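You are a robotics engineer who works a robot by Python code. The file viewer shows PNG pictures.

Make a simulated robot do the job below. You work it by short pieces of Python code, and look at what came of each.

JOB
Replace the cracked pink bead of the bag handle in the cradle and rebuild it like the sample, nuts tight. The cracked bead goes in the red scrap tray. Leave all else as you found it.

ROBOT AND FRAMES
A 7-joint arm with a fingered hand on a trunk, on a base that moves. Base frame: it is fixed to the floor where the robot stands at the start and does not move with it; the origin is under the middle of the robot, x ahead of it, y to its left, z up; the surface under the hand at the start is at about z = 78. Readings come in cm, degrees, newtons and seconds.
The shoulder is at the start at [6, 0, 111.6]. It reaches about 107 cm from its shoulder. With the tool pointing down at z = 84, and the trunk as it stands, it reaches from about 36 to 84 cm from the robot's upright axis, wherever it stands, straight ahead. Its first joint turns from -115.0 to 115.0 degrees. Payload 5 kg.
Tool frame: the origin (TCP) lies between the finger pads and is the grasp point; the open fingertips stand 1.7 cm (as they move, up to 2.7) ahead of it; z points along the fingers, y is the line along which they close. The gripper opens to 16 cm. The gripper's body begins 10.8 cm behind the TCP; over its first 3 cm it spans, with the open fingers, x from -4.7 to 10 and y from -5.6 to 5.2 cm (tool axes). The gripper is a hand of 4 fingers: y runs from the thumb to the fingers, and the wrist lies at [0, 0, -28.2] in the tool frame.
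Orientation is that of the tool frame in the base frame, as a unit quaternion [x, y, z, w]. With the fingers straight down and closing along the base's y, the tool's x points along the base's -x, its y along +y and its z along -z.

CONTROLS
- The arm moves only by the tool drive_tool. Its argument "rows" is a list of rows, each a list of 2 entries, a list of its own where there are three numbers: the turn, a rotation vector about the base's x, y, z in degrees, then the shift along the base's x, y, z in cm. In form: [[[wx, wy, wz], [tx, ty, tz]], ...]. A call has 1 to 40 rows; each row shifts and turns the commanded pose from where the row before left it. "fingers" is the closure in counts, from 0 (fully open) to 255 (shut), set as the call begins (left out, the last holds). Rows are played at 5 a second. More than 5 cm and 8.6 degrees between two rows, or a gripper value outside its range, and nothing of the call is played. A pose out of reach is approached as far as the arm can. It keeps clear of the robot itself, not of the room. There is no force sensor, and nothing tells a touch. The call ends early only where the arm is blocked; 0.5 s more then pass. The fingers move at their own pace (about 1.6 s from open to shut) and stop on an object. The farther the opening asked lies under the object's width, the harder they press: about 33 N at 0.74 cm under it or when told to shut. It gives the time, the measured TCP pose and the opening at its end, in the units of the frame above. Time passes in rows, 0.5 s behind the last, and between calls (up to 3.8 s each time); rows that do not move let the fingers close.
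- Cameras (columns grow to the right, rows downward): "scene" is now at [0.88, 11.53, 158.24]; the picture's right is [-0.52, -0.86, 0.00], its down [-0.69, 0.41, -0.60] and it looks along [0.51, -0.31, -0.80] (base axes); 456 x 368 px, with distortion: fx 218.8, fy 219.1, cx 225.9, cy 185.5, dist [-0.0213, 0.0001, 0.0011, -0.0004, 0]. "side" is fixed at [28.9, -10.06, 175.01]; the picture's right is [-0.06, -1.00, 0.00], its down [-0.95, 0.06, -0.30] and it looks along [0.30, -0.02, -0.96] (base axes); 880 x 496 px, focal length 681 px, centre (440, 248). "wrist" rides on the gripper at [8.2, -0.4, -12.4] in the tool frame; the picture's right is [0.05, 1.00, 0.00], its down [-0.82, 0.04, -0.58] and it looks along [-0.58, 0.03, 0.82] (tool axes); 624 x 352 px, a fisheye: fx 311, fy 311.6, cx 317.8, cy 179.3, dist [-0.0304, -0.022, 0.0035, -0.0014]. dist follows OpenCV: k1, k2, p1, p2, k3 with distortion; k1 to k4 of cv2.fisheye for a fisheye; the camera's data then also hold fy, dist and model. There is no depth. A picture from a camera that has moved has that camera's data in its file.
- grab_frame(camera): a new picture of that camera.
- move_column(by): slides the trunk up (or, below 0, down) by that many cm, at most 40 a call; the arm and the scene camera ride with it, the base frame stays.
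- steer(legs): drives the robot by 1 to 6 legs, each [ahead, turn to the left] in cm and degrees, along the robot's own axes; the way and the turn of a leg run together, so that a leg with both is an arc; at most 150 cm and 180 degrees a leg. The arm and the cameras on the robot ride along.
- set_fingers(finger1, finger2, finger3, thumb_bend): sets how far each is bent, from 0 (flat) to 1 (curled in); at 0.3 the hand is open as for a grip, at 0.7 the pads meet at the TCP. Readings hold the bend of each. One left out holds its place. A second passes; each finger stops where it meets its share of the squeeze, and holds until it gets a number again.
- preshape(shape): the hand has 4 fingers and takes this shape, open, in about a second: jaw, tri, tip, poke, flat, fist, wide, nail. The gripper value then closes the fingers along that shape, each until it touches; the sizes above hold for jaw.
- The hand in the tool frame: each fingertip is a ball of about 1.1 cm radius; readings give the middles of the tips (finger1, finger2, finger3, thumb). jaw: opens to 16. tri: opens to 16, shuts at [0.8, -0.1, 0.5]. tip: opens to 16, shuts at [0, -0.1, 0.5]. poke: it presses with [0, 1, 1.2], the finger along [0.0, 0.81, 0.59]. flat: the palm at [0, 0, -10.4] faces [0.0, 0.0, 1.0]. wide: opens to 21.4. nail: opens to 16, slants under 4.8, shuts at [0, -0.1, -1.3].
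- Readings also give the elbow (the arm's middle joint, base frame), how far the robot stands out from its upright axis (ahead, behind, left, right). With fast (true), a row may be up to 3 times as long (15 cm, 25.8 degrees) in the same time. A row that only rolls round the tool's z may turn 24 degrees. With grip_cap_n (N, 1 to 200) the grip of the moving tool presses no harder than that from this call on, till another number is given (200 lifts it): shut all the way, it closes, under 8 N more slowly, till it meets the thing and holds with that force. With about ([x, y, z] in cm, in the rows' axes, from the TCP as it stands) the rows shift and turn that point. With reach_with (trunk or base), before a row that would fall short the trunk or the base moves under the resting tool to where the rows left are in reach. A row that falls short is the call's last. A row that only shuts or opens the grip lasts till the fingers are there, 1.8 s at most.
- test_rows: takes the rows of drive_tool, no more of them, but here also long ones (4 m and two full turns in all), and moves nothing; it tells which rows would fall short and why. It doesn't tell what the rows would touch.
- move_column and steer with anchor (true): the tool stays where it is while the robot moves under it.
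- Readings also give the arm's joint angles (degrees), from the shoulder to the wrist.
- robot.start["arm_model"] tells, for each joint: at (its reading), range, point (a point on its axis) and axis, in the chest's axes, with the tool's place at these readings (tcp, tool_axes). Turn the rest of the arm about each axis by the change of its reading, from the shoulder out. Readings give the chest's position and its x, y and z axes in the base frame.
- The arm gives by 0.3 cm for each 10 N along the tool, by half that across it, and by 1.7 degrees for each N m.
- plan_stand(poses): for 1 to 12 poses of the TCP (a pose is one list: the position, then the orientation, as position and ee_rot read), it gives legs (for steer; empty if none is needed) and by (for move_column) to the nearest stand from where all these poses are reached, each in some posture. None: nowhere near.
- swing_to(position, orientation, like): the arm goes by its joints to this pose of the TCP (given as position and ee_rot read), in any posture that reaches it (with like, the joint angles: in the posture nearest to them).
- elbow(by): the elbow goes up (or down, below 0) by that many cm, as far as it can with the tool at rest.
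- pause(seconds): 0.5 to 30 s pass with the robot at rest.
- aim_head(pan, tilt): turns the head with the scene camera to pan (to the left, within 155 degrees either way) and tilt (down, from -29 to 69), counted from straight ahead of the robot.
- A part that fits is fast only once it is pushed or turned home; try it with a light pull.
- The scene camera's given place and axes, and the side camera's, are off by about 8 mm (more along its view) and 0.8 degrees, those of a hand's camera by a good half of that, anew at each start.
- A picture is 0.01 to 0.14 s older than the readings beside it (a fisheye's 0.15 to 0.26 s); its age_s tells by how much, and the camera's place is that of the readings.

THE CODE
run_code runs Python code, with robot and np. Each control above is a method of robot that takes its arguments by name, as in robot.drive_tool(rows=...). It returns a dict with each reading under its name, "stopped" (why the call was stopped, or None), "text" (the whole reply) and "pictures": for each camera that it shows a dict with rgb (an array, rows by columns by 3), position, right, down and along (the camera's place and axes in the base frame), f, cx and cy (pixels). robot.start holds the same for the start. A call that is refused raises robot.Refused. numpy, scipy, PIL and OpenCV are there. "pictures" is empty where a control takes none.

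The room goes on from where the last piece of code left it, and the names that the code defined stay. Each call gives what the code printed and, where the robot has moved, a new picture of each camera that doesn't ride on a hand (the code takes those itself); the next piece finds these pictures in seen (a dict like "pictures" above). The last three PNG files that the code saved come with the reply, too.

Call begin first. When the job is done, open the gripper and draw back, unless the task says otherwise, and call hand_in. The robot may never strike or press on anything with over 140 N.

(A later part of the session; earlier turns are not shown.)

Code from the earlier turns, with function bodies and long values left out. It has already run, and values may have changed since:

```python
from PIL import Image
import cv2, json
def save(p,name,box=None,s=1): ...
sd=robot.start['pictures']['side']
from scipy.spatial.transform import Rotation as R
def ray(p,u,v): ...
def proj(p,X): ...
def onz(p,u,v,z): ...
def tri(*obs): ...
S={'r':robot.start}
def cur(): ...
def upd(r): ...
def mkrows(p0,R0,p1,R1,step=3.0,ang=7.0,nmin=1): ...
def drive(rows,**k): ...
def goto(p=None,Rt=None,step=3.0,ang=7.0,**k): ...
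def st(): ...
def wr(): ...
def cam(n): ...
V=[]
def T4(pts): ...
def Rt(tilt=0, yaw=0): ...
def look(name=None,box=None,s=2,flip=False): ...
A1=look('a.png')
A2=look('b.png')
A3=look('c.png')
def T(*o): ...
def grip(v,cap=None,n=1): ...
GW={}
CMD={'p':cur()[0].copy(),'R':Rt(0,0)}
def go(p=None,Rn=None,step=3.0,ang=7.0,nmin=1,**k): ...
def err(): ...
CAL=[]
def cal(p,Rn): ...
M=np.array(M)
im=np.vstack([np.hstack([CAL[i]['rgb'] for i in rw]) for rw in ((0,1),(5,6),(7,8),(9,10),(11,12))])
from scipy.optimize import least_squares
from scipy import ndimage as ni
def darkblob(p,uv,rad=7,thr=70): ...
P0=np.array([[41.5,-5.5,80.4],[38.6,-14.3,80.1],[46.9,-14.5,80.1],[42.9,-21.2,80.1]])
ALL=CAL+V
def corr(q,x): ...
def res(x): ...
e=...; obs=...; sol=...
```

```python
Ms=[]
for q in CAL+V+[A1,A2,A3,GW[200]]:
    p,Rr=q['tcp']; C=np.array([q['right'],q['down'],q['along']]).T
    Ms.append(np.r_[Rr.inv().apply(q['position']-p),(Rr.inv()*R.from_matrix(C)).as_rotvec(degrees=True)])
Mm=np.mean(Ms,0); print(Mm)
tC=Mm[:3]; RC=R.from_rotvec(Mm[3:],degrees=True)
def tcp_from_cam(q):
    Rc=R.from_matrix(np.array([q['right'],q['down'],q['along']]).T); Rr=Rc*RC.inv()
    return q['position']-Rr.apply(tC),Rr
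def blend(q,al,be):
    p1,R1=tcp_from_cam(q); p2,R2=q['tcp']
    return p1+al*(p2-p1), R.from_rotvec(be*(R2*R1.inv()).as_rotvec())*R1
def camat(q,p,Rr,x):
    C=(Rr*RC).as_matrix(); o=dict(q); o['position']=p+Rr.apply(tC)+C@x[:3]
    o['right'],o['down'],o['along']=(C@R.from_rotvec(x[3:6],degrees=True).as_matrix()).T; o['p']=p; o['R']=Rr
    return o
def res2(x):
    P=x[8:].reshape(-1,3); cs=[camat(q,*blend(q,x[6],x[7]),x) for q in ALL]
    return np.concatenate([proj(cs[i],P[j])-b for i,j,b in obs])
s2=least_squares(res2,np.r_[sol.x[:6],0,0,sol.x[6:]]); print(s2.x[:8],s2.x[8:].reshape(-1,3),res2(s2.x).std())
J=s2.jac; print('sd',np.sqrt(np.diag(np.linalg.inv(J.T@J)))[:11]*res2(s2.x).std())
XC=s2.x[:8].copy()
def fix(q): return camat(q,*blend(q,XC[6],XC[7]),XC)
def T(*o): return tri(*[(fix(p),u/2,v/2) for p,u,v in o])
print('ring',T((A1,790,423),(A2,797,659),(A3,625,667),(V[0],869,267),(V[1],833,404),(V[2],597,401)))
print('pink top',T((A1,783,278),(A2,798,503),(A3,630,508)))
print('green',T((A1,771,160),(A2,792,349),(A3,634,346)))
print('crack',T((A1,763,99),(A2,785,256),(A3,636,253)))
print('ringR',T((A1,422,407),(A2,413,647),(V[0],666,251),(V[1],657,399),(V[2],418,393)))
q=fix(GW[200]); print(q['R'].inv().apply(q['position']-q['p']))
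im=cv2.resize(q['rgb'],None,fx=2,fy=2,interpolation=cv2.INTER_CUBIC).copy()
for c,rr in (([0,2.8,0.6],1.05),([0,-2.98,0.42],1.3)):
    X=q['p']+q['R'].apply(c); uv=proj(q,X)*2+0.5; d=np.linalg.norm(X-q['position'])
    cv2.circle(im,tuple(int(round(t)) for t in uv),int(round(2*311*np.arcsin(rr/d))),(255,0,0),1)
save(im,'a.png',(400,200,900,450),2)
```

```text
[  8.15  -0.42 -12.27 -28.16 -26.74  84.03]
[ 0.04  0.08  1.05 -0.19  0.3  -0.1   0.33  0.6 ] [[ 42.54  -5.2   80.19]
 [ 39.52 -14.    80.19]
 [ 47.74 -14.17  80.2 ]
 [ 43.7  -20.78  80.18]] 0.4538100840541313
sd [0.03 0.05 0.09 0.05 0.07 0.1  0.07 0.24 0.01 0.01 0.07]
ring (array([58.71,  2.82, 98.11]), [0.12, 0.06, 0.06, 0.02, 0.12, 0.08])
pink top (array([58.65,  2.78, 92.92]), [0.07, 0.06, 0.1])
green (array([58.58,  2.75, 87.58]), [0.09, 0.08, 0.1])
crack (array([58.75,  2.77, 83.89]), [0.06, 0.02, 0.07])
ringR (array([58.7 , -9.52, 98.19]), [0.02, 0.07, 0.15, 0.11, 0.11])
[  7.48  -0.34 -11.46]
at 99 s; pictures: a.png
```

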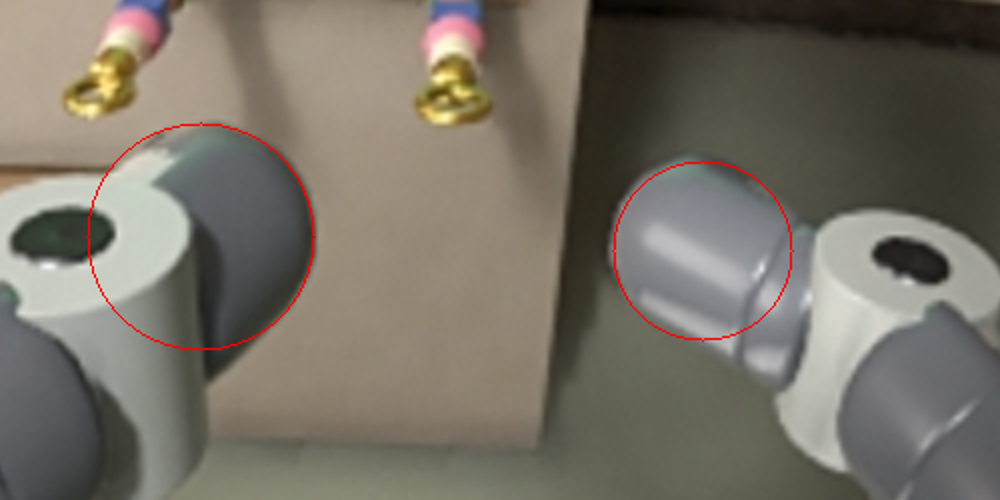

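```python
XC[6]=0.45; XC[7]=0.5
def L(name=None,box=None,s=2,flip=False):
    a=look(name,box,s,flip); a['cmd']=(CMD['p'].copy(),CMD['R']); a['tips']=np.array(S['r']['fingertips']); a['w']=S['r']['gripper_width']; return fix(a)
def crop(q,X,hw=50,hh=50,s=4,marks=()):
    uv=proj(q,X); u,v=int(round(uv[0])),int(round(uv[1]))
    im=Image.fromarray(q['rgb']).crop((u-hw,v-hh,u+hw,v+hh)).resize((2*hw*s,2*hh*s),Image.BICUBIC); im=np.array(im)
    for m in marks:
        m=np.atleast_2d(m)
        for P_ in m:
            t=(proj(q,P_)-[u-hw,v-hh]+0.5)*s-0.5
            cv2.circle(im,(int(round(t[0])),int(round(t[1]))),1,(255,0,0),-1)
    return im
def circ(c,r,n=24):
    t=np.arange(n)*2*np.pi/n; return np.array(c)+r*np.c_[np.cos(t),np.sin(t),0*t]
def ringpts(c,yaw,r=1.125,n=24):
    t=np.arange(n)*2*np.pi/n; e=R.from_euler('z',yaw,degrees=True).apply([0,1,0])
    return np.array(c)+r*(np.outer(np.cos(t),e)+np.outer(np.sin(t),[0,0,1]))
go((42,-4,106),Rt(0,20))
PL=np.array([58.68,2.79])
RV=[]
for yw in (40,0,-45,-90,-140):
    go((*PL,104),Rt(0,yw)); RV.append(L()); print(err(),S['r']['joint angles'])
ims=[crop(q,(*PL,97),45,55,4,[ringpts((*PL,98.15),0),circ((*PL,95.6),0.8)]) for q in RV]
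save(np.vstack([np.hstack(ims[:3]),np.hstack(ims[3:]+[ims[0]*0])]),'a.png')
save(RV[1],'b.png',None,2)
```

```text
[-0.11  0.1  -0.07  0.    0.   -0.38] [22.0, 20.8, 31.0, 99.4, -32.7, 74.2, -137.6]
[ 0.25 -0.07 -0.02 -0.11  0.11 -0.11] [18.3, 20.6, 26.3, 98.9, -30.9, 74.1, -99.4]
[ 0.29 -0.05  0.02 -0.04 -0.11 -0.18] [12.2, 19.6, 18.7, 99.1, -27.5, 73.4, -56.6]
[ 0.18  0.09 -0.11  0.24 -0.08 -0.16] [6.2, 19.3, 11.3, 98.7, -24.6, 73.5, -14.0]
[ 0.16  0.07 -0.11  0.11  0.04 -0.01] [-0.4, 18.9, 3.2, 98.9, -21.5, 73.3, 33.5]
at 112 s; pictures: scene, side, a.png, b.png
```

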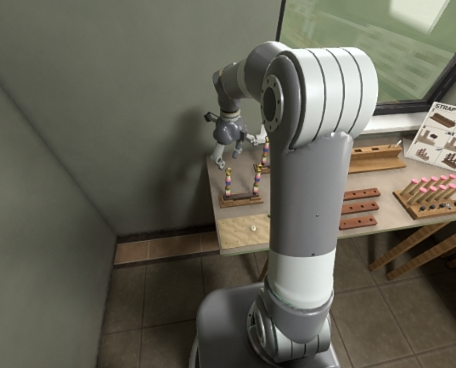

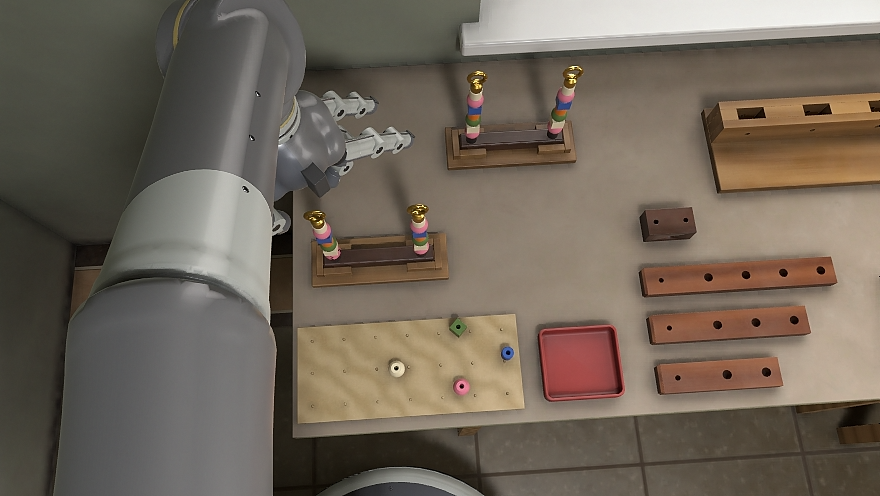

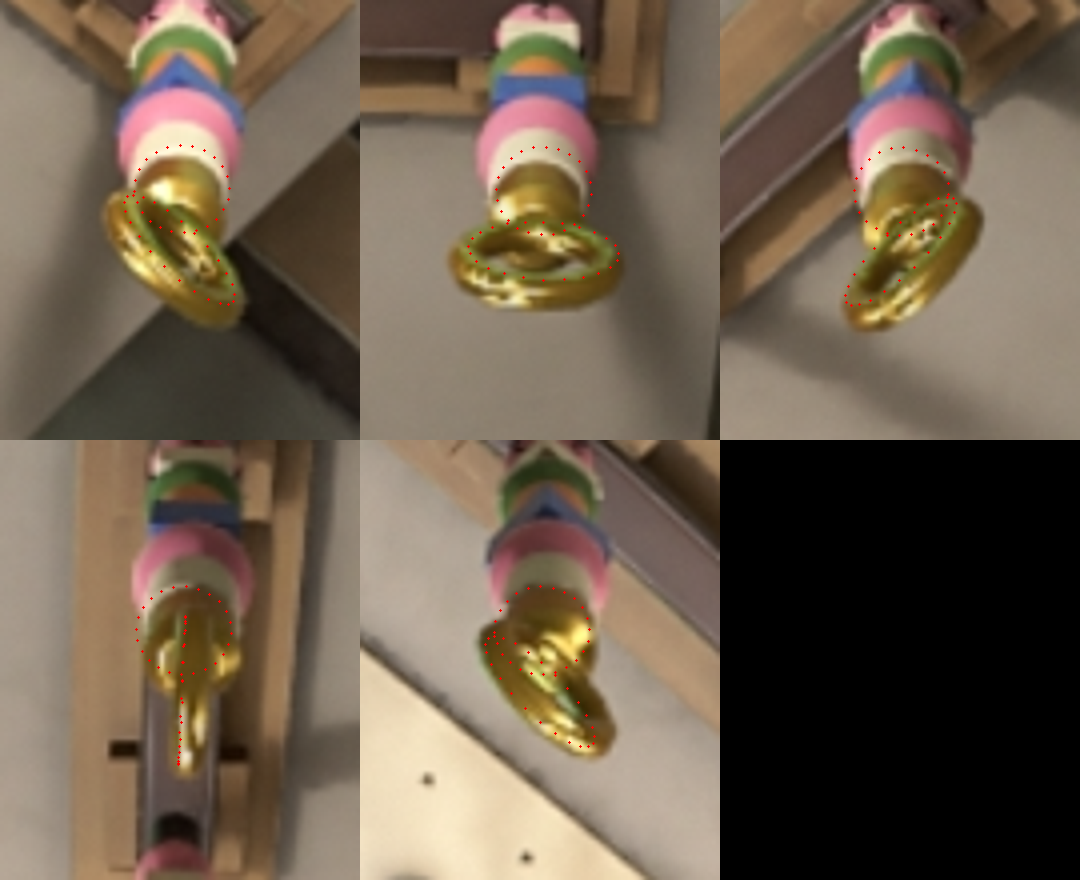

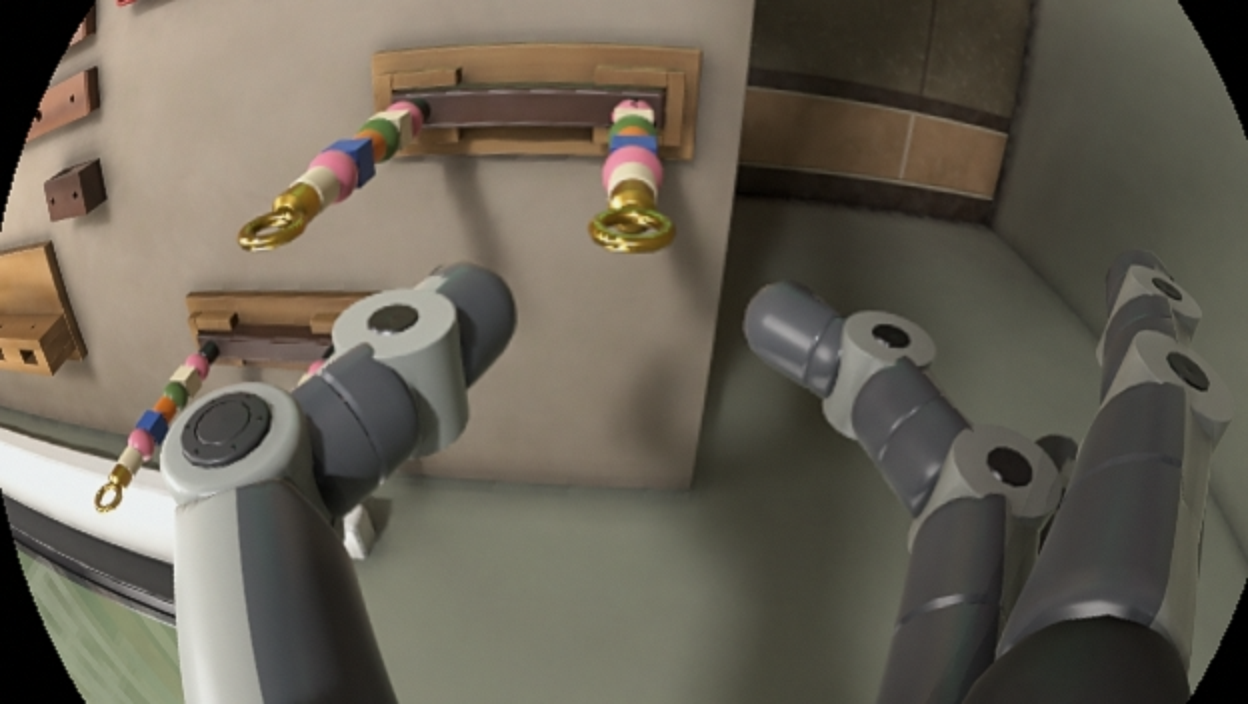

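```python
_q=RV[0]; uu,vv=np.meshgrid(np.arange(624),np.arange(352))
_x=(uu-_q['cx'])/_q['f']; _y=(vv-_q['cy'])/_q['fy']; _td=np.hypot(_x,_y); _t=_td.copy(); _k=_q['dist']
for _ in range(30): _t=_td/(1+_k[0]*_t**2+_k[1]*_t**4+_k[2]*_t**6+_k[3]*_t**8)
_s=np.sin(_t)/np.maximum(_td,1e-9); DIRS=np.dstack([_x*_s,_y*_s,np.cos(_t)])
def gold(q):
    im=q['rgb'].astype(float); r,g,b=im[...,0],im[...,1],im[...,2]
    s=(np.minimum(r,g*1.25)-b)/(r+8)
    m=np.clip((s-0.33)/0.2,0,1)*(g>0.58*r)*(g<1.05*r)
    hard=ni.binary_closing(m>0.5,iterations=1); holes=ni.binary_fill_holes(hard)&~hard
    bright=(im.sum(2)>600)&ni.binary_dilation(hard,iterations=2)&(holes|hard)
    return np.maximum(m,bright*1.0)
def raydist(o,D,P):
    # D (n,3), P (m,3) -> (n,m) distances
    v=P-o; t=D@v.T; return np.sqrt(np.maximum((v*v).sum(1)[None]-t*t,0))
def nutmask(q,D,c,yaw,Rr=1.125,rt=0.25,rb=0.7,ax=None):
    P=ringpts(c,yaw,Rr,72); o=q['position']; d=raydist(o,D,P).min(1)-rt
    zs=np.linspace(c[2]-2.55,c[2]-1.35,13)
    tt=(zs[None]-o[2])/np.where(abs(D[:,2:3])<1e-4,1e-4,D[:,2:3])
    hx=o[0]+tt*D[:,0:1]-c[0]; hy=o[1]+tt*D[:,1:2]-c[1]
    d2=(np.hypot(hx,hy).min(1)-rb)
    return np.minimum(d,d2)
def fitring(qs,c0,yaw0,free='xyzw',size=(1.125,0.25),show=None):
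    data=[]
    for q in qs:
        uv=proj(q,c0).round().astype(int); h=int(311*2.0/np.linalg.norm(q['position']-c0))
        sl=(slice(max(uv[1]-h,0),uv[1]+h),slice(max(uv[0]-h,0),uv[0]+h))
        D=DIRS[sl].reshape(-1,3)@np.array([q['right'],q['down'],q['along']])
        data.append((q,D,gold(q)[sl].ravel(),sl))
    full=np.r_[c0,yaw0,size]; idx=['xyzwRr'.index(c) for c in free]
    def f(x,soft):
        y=full.copy(); y[idx]=x
        return np.concatenate([1/(1+np.exp(np.clip(nutmask(q,D,y[:3],y[3],y[4],y[5])/soft,-30,30)))-m for q,D,m,sl in data])
    x=full[idx]
    for soft in (0.08,0.025):
        x=least_squares(f,x,args=(soft,),x_scale=np.array([.1,.1,.1,5,.1,.1])[idx],max_nfev=25).x
    full[idx]=x
    if show:
        ims=[]
        for q,D,m,sl in data:
            sub=q['rgb'][sl]; d=nutmask(q,D,full[:3],full[3],full[4],full[5]).reshape(sub.shape[:2]).astype(np.float32)
            big=cv2.resize(sub,(300,300),interpolation=cv2.INTER_CUBIC); db=cv2.resize(d,(300,300))<0
            big[db^ni.binary_erosion(db)]=(255,0,0)
            mm=cv2.resize((m.reshape(sub.shape[:2])*255).astype(np.uint8),(300,300))
            ims.append(np.vstack([big,np.dstack([mm]*3)]))
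        save(np.hstack(ims),show)
    return full
print(fitring(RV,np.array([58.8,2.75,98.15]),0,'xyzwRr',show='a.png'))
print(fitring([fix(A1),fix(A2)],np.array([58.8,2.75,98.15]),0,'xyzRr',show='b.png'))
for q in RV: print(fitring([q],np.array([58.8,2.75,98.15]),0,'xyw'))
```

```text
[58.85  2.78 98.28 -0.78  1.03  0.25]
[58.81  2.78 98.09  0.    1.07  0.23]
[58.81  2.85 98.15  1.98  1.12  0.25]
[58.9   2.72 98.15 -0.26  1.12  0.25]
[58.93  2.79 98.15  2.49  1.12  0.25]
[58.82  2.81 98.15 -1.92  1.12  0.25]
[58.84  2.78 98.15 -3.59  1.12  0.25]
at 112 s; pictures: a.png, b.png
```

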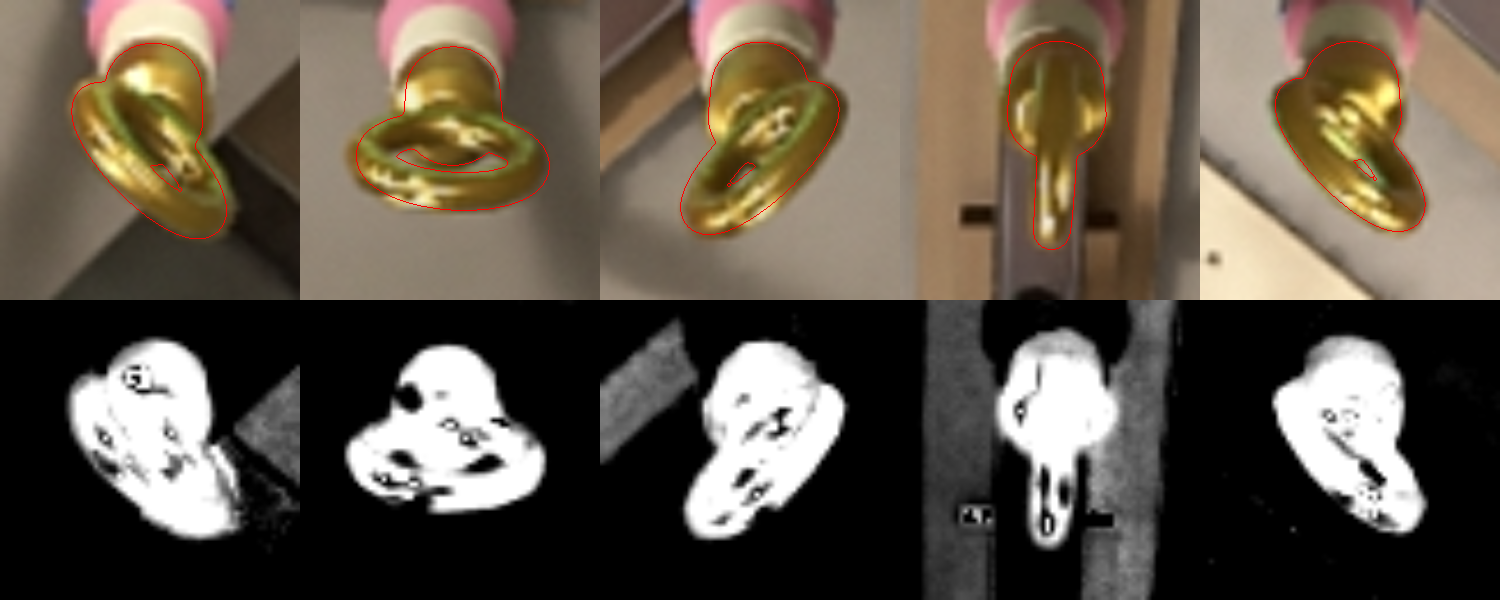

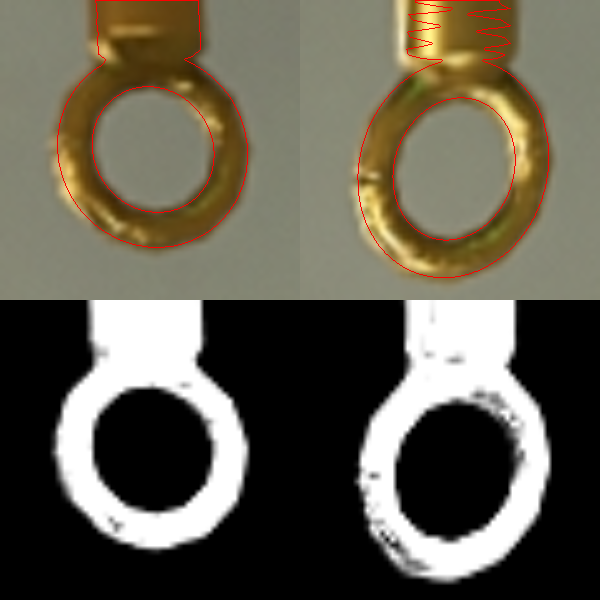

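```python
BIAS=np.array([0.18,0.02,-0.05]); TG={'p':CMD['p']+BIAS}
def mv(p=None,Rn=None,**k):
    p=TG['p'] if p is None else np.array(p,float); TG['p']=p.copy()
    return go(p-BIAS,Rn,**k)
def settle(n=2,tol=0.07,gain=0.8,axes=(1,1,1),quiet=False):
    global BIAS
    for i in range(n+1):
        q=L(); e=(q['p']-TG['p'])*np.array(axes)
        if np.abs(e).max()<tol or i==n: break
        BIAS=BIAS+gain*e; mv()
    if not quiet: print('err',q['p']-TG['p'],(q['R']*CMD['R'].inv()).as_rotvec(degrees=True),'bias',BIAS)
    return q
def inhand(q,X): return q['R'].inv().apply(np.array(X)-q['p'])
PL=np.array([58.85,2.78])
mv((*PL,103),Rt(0,0)); grip(185,None,2); q=settle()
mv((*PL,98.65),step=1.0); q=settle()
f=fitring([q],np.array([*PL,98.15]),0,'xyw',size=(1.07,0.24),show='b.png'); print(f,inhand(q,f[:3]))
save(q,'a.png',None,2); Q0=q
```

```text
err [-0.04  0.02  0.07] [ 0.04  0.09 -0.19] bias [ 0.15  0.03 -0.12]
err [ 0.08 -0.09  0.07] [ 0.04  0.06 -0.21] bias [ 0.15  0.1  -0.11]
[58.82  2.8  98.15  0.36  1.07  0.24] [0.11 0.11 0.57]
at 124 s; pictures: scene, side, b.png, a.png
```

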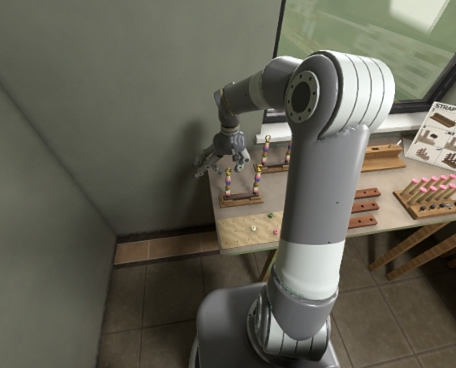

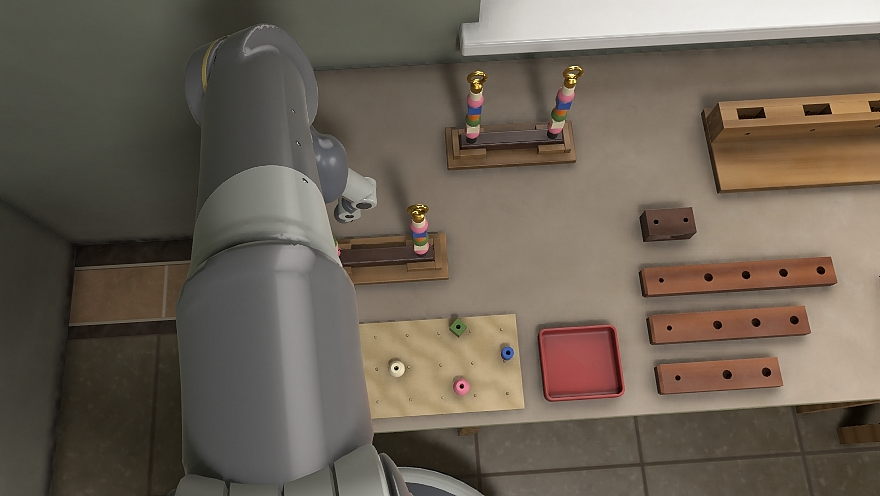

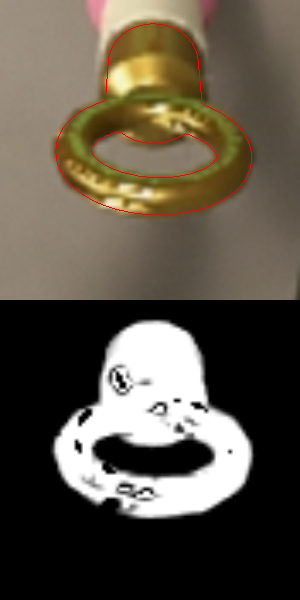

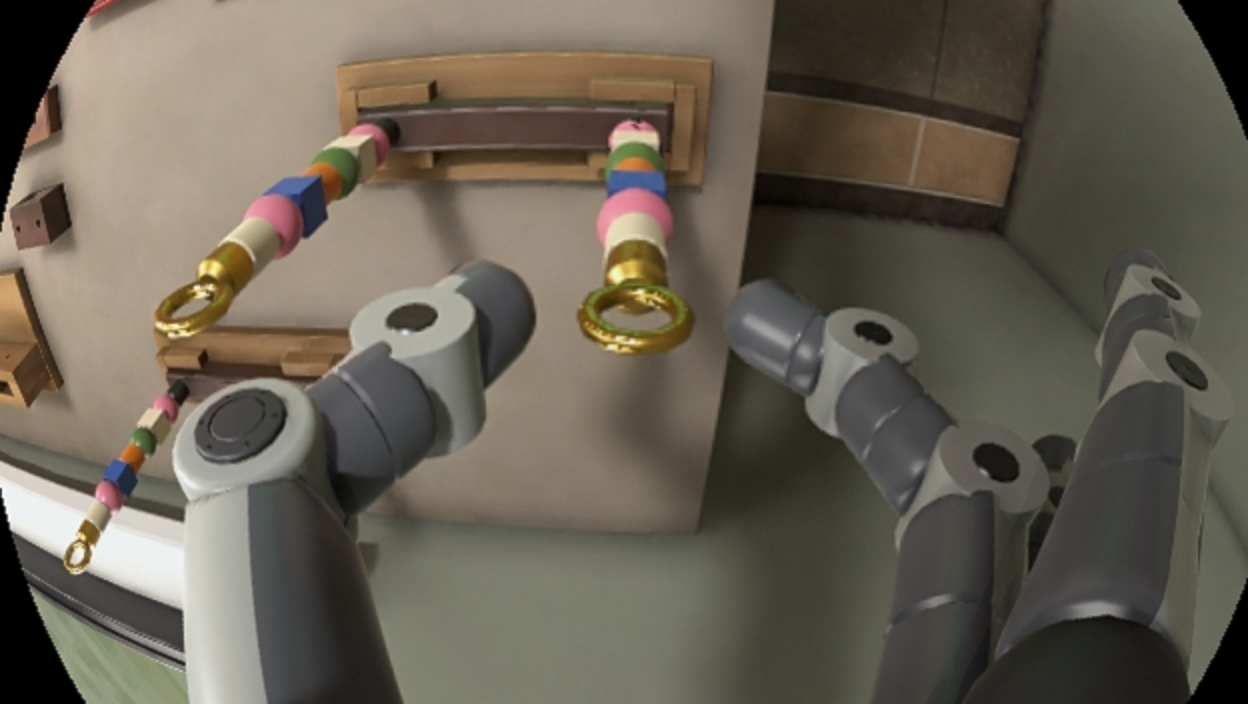

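```python
BIAS=BIAS+np.array([0.09,-0.09,0.03]); mv(); q=L()
f=fitring([q],np.array([*PL,98.15]),0,'xyw',size=(1.07,0.24)); print(f,inhand(q,f[:3]))
r=grip(232,20,4); q1=L(); print(r['gripper_width'],r['fingertips'],q1['p'])
mv(None,Rt(0,20),ang=4); q2=L(); r=S['r']; print(r['gripper_width'],r['fingertips'],q2['p'],err())
for qq,y0 in ((q1,0),(q2,20)):
    f=fitring([qq],np.array([*PL,98.15]),y0,'xyw',size=(1.07,0.24)); print(f,inhand(qq,f[:3]))
save(np.vstack([q1['rgb'][10:220,120:480],q2['rgb'][10:220,120:480]]),'a.png',None,3)
```

```text
[58.85  2.75 98.15  0.42  1.07  0.24] [ 0.   -0.02  0.51]
2.43 [[2.96, 9.53, 0.46], [0.02, 2.14, 0.51], [-2.99, 9.58, 0.37], [-0.06, -2.32, 0.33]] [58.79  2.79 98.71]
1.49 [[3.06, 12.5, -1.42], [0.05, 1.64, 0.6], [-2.98, 12.49, -1.54], [0.03, -2.13, 0.36]] [58.8  2.8 98.7] [ 0.14  0.2  -0.06 -0.21 -0.15 -0.19]
[58.96  2.88 98.15 -0.18  1.07  0.24] [-0.17  0.09  0.56]
[60.54  3.11 98.15  1.33  1.07  0.24] [-1.74 -0.29  0.55]
at 130 s; pictures: scene, side, a.png
```

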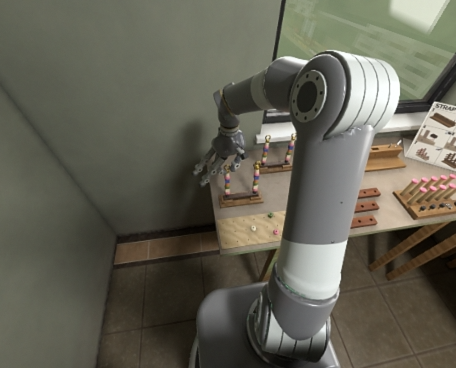

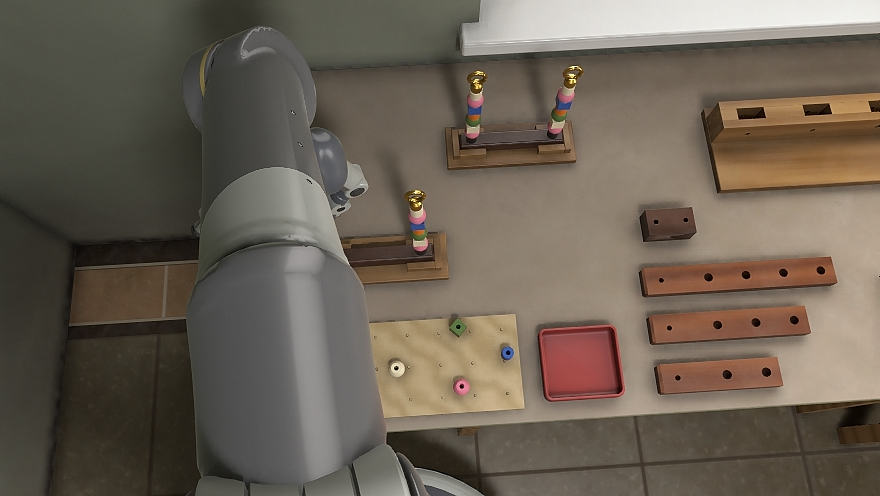

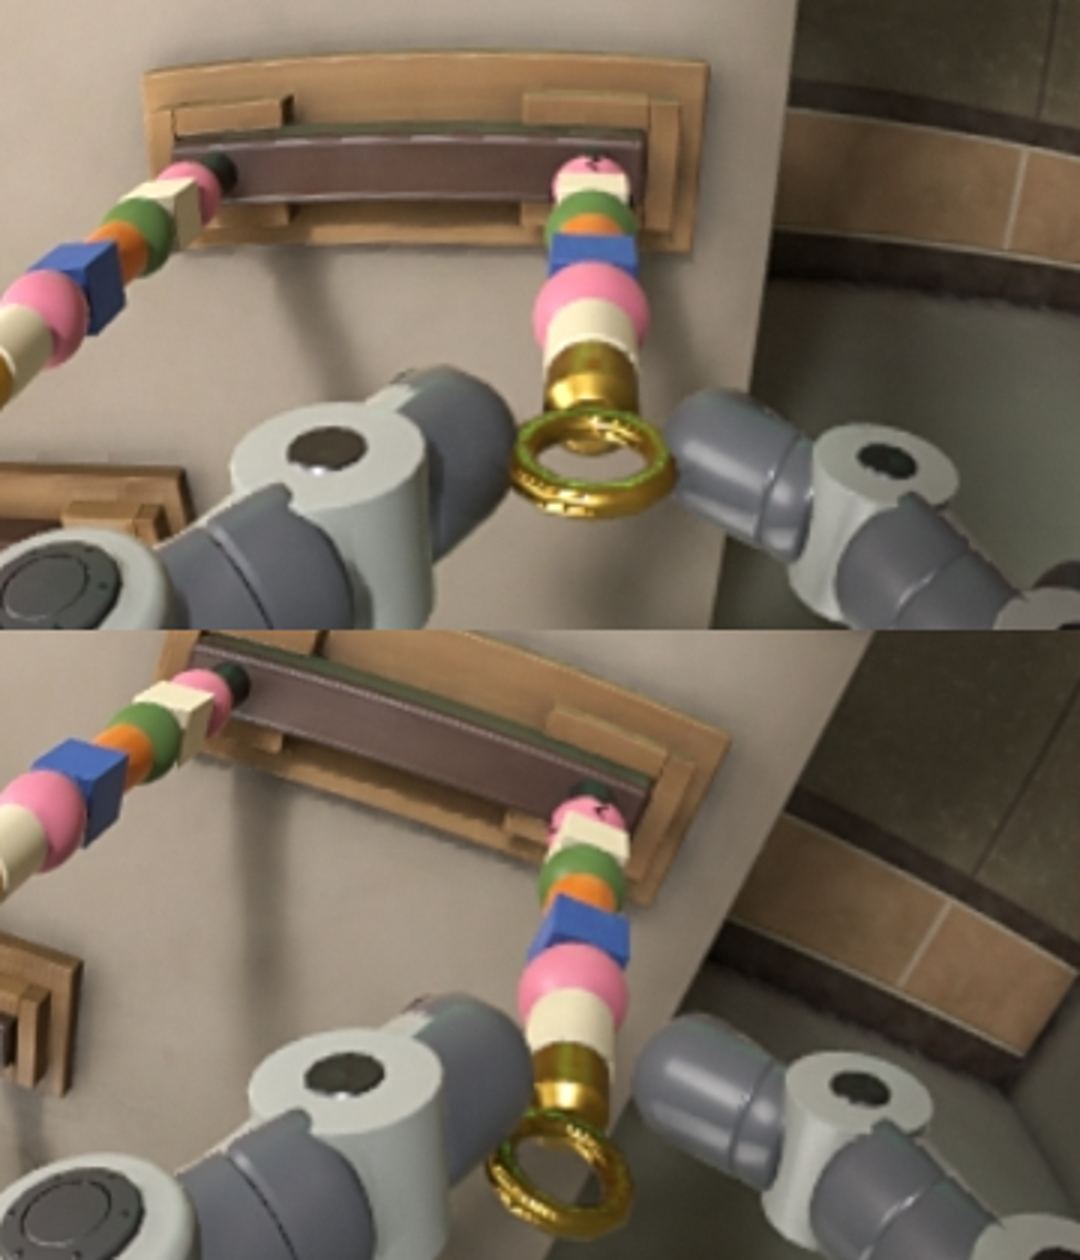

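```python
for v in (225,218,211,204,197,185): grip(v,None,2)
q=L(); f=fitring([q],np.array([*PL,98.15]),0,'xyw',size=(1.07,0.24)); print(f,inhand(q,f[:3]))
save(q,'a.png',None,2)
save(np.vstack([sd['rgb'][190:295,340:460],cam('side')['rgb'][190:295,340:460]]),'b.png',None,5)
```

```text
[58.78  2.81 98.15 -2.79  1.07  0.24] [-0.    0.02  0.4 ]
at 135 s; pictures: scene, side, a.png, b.png
```

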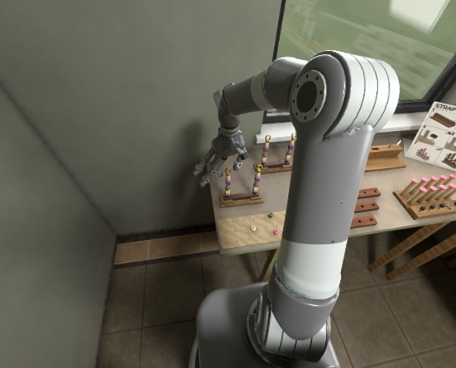

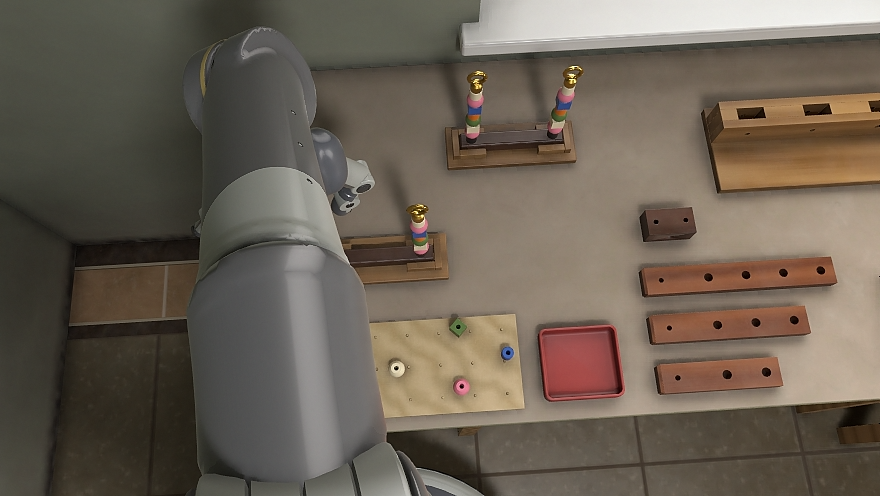

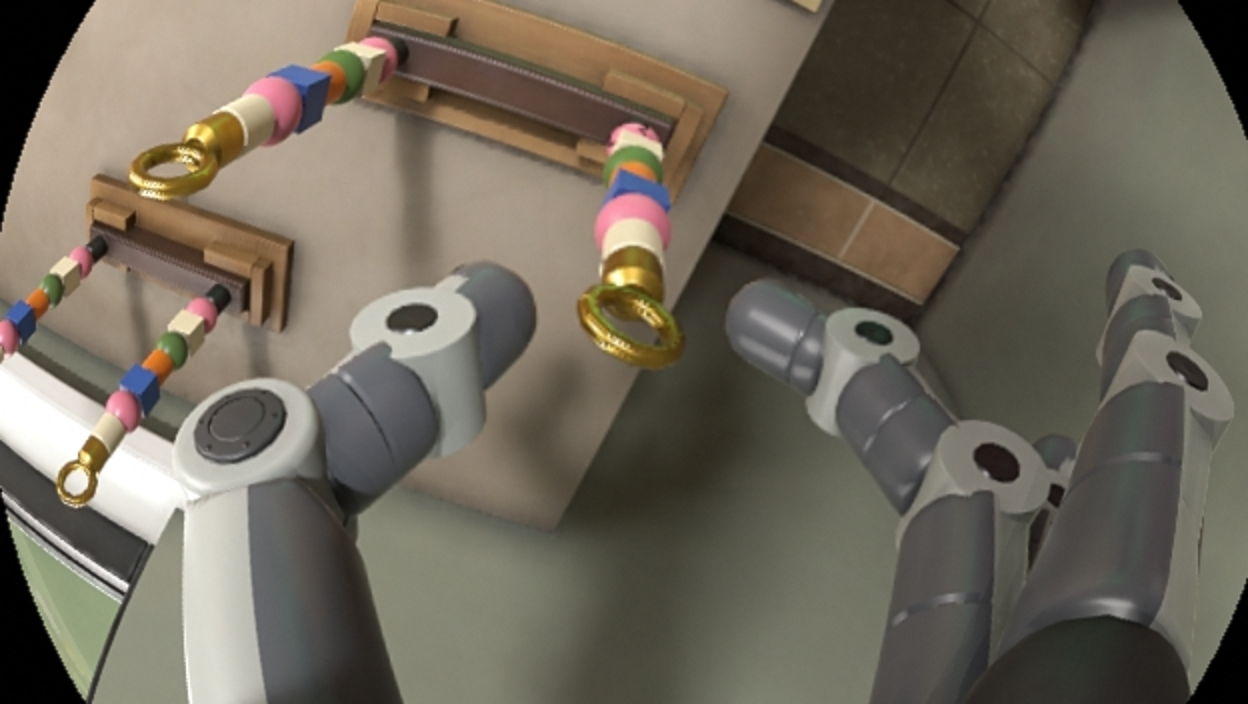

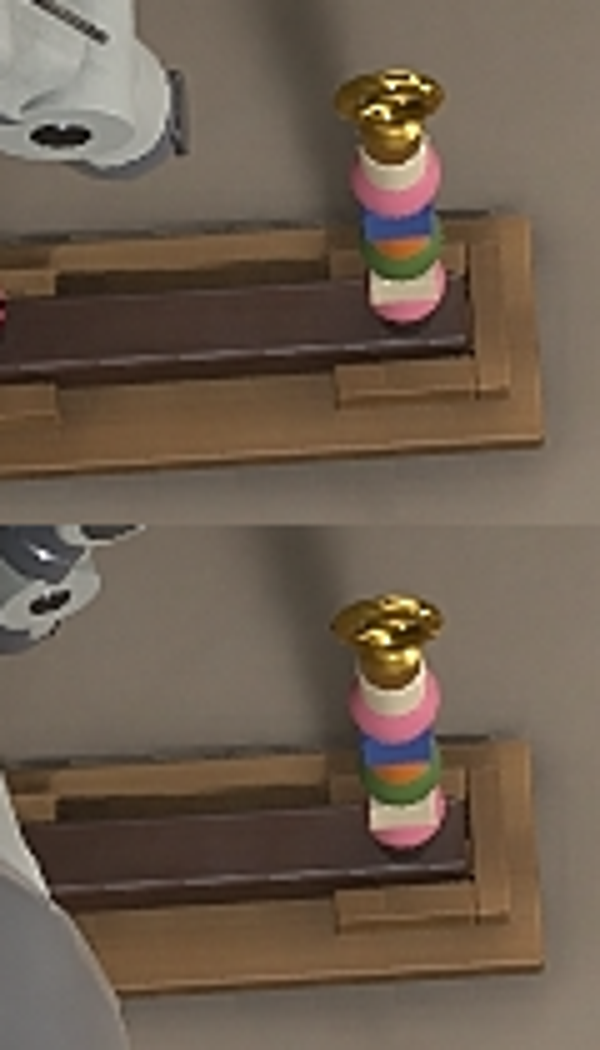

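```python
PHI=-4.0
def RN(yaw): return Rt(0,yaw)*R.from_euler('x',PHI,degrees=True)
CN=np.array([0,0.03,0.5])
def nutpose(c,yaw): 
    Rn=RN(yaw); return np.array(c)-Rn.apply(CN),Rn
def spin(c0,y0,y1,dz=0,dang=6.0,**k):
    n=int(np.ceil(abs(y1-y0)/dang)); rows=[]; p,Rr=CMD['p'],CMD['R']
    for i in range(1,n+1):
        tp,Rn=nutpose(np.array(c0)+[0,0,dz*i/n],y0+(y1-y0)*i/n); pc=tp-BIAS
        rows+=mkrows(p,Rr,pc,Rn,4,8.5); p,Rr=pc,Rn
    r=drive(rows,**k)
    if r.get('stopped'):
        CMD['p'],CMD['R']=cur(); TG['p']=CMD['p']+BIAS; print(r['text']); raise RuntimeError('stopped')
    CMD['p'],CMD['R']=p,Rr; TG['p']=tp
    return r
RC0=np.array([58.83,2.79,98.15]); SZ=(1.07,0.24)
mv(*nutpose(RC0,20)); spin(RC0,20,-91,dang=8); q=settle()
f=fitring([q],RC0,0,'xyw',size=SZ,show='b.png'); print(f,inhand(q,f[:3]))
save(q,'a.png',None,2)
```

```text
err [ 0.13  0.1  -0.04] [-0.19  0.2  -0.15] bias [ 0.01 -0.05 -0.07]
[58.94  2.91 98.15 -8.5   1.07  0.24] [0.02 0.01 0.46]
at 142 s; pictures: scene, side, b.png, a.png
```

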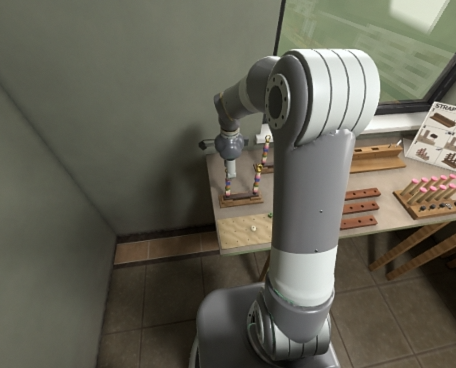

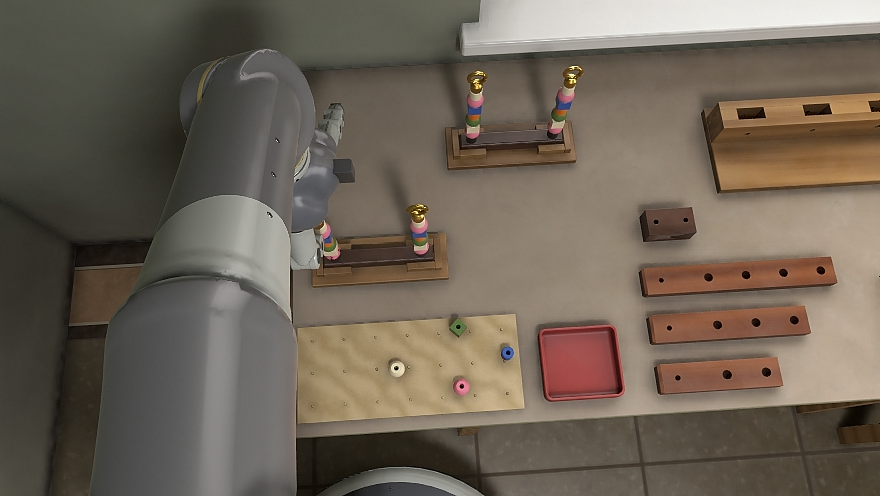

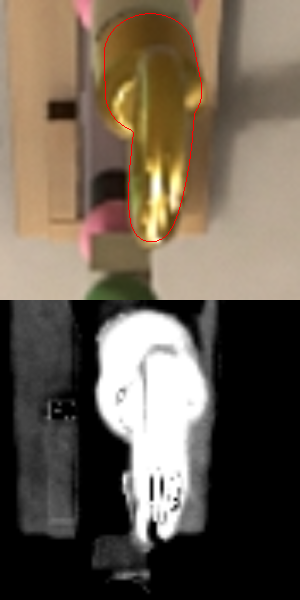

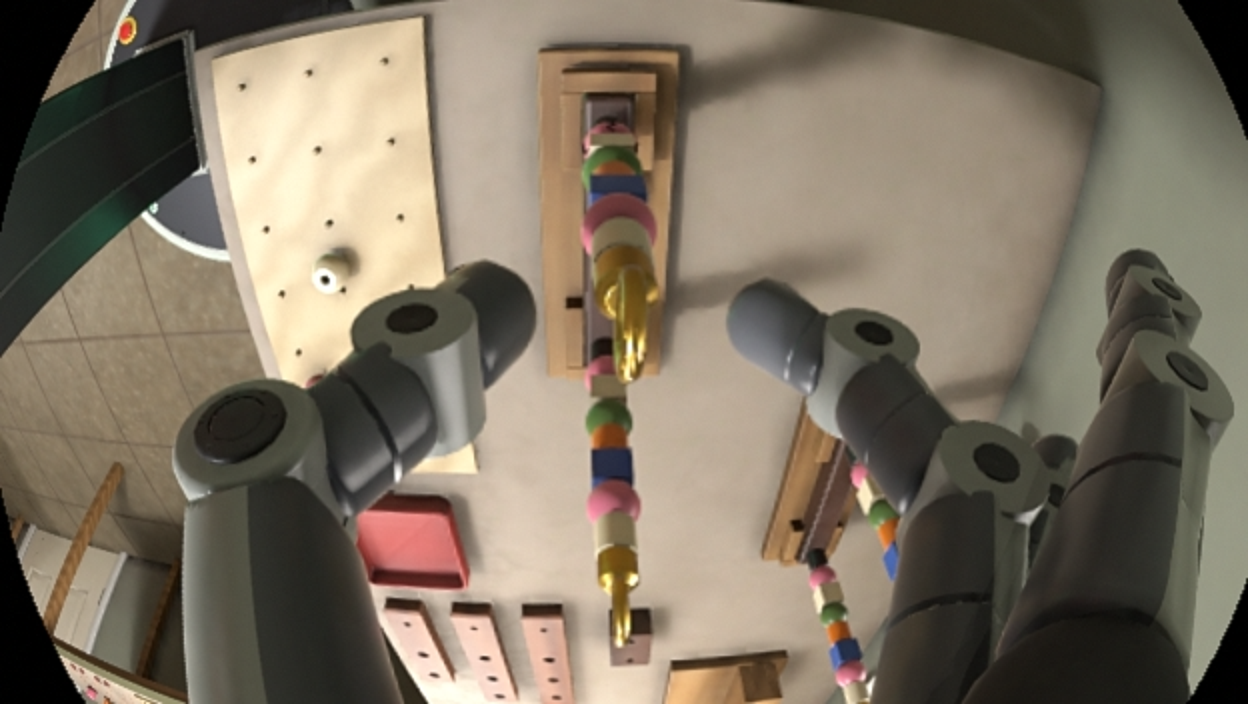

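```python
r=grip(225,15,2); r=grip(255,15,4); q1=L(); r=S['r']; print(r['gripper_width'],r['fingertips'],q1['p'])
r=grip(255,33,3); q2=L(); r=S['r']; print(r['gripper_width'],r['fingertips'],q2['p'])
save(np.vstack([qq['rgb'][10:330,170:450] for qq in (q1,)]),'a.png',None,3)
save(np.vstack([qq['rgb'][10:330,170:450] for qq in (q2,)]),'b.png',None,3)
```

```text
0.02 [[2.96, 11.5, -0.73], [0.02, 0.83, 0.69], [-2.94, 11.39, -0.67], [0.0, -1.08, 0.37]] [58.8   2.85 98.69]
0.02 [[3.03, 11.66, -0.92], [0.02, 0.83, 0.69], [-3.05, 11.53, -0.57], [0.0, -1.08, 0.37]] [58.79  2.85 98.69]
at 147 s; pictures: scene, side, a.png, b.png
```

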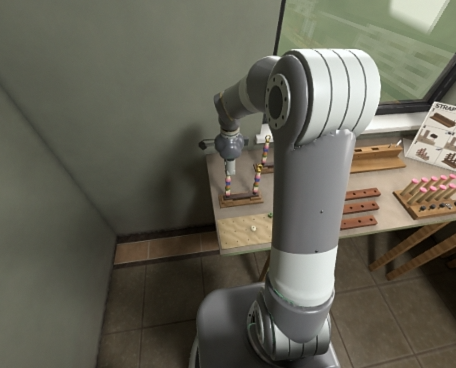

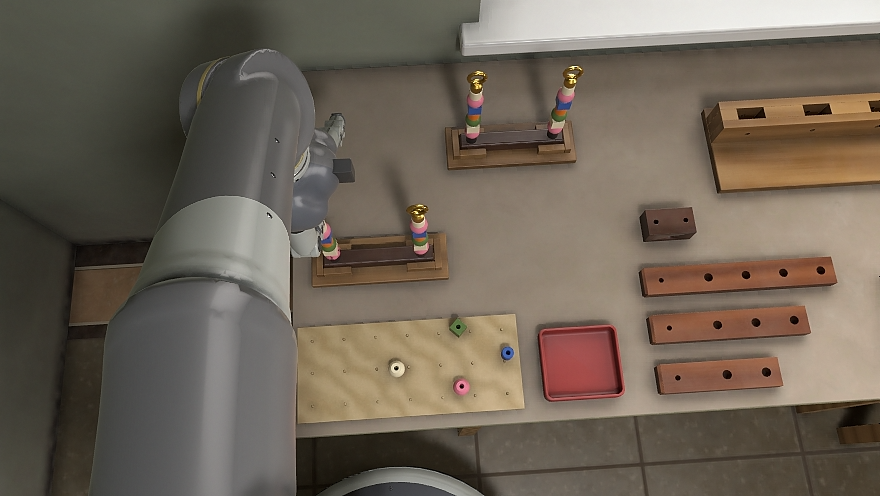

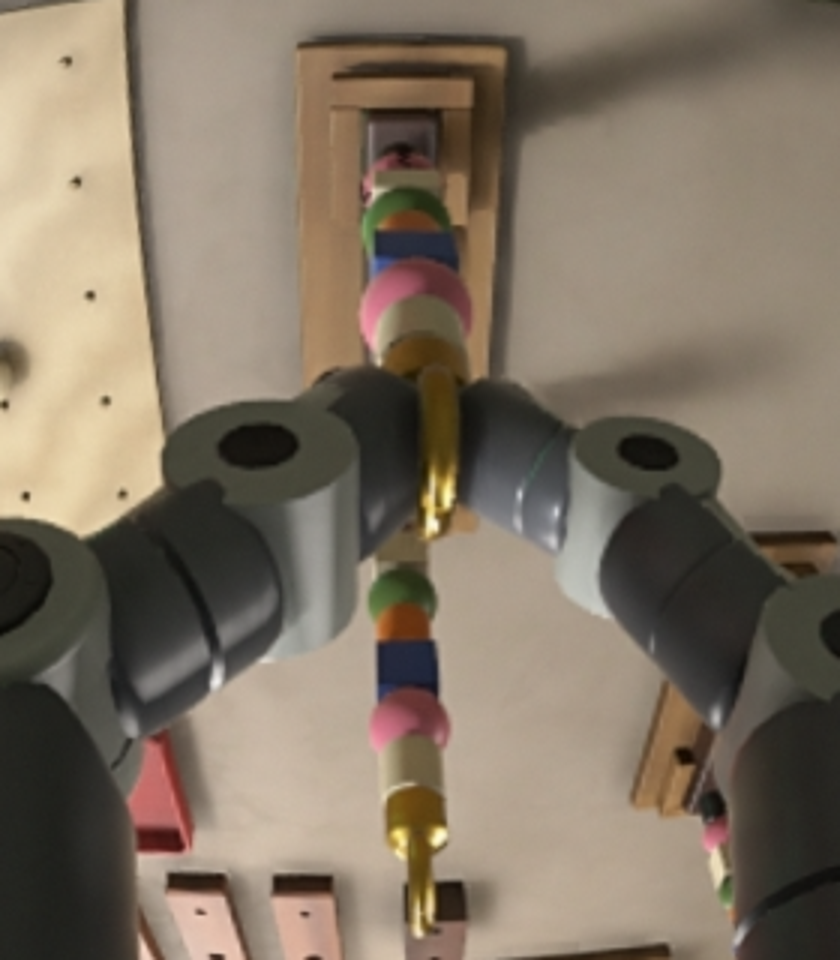

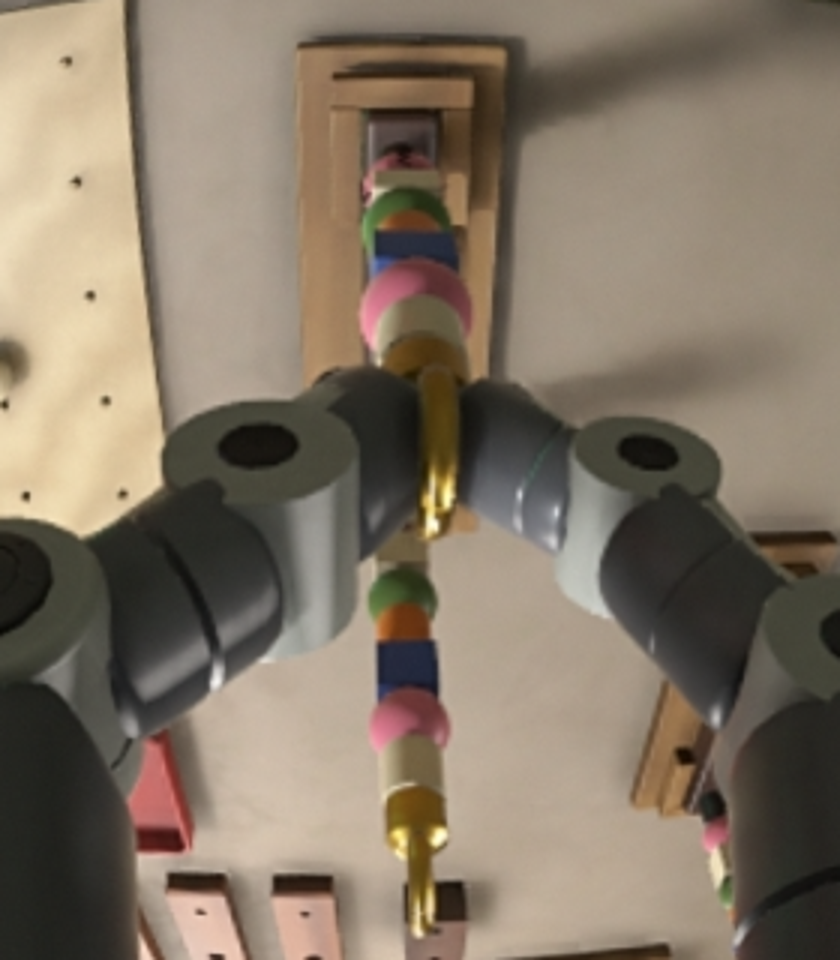

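```python
ims=[]; y=-91
for y1 in (-81,-71,-61):
    spin(RC0,y,y1,dang=3); y=y1; q=L(); r=S['r']; print(y,r['gripper_width'],r['fingertips'][1],r['fingertips'][3],q['p']-TG['p'],(q['R']*CMD['R'].inv()).as_rotvec(degrees=True))
    ims.append(q['rgb'][10:260,230:390])
save(np.hstack(ims),'a.png',None,3)
```

```text
-81 0.02 [0.02, 0.83, 0.69] [0.0, -1.08, 0.37] [0.14 0.09 0.02] [ 0.03 -0.33 -0.36]
-71 0.02 [0.02, 0.83, 0.69] [-0.01, -0.88, 0.39] [0.2  0.07 0.  ] [ 0.11 -0.47 -0.5 ]
-61 0.02 [-0.03, 0.78, 0.63] [-0.01, -0.88, 0.39] [ 0.16  0.19 -0.  ] [ 0.07 -0.71 -0.73]
at 152 s; pictures: scene, side, a.png
```

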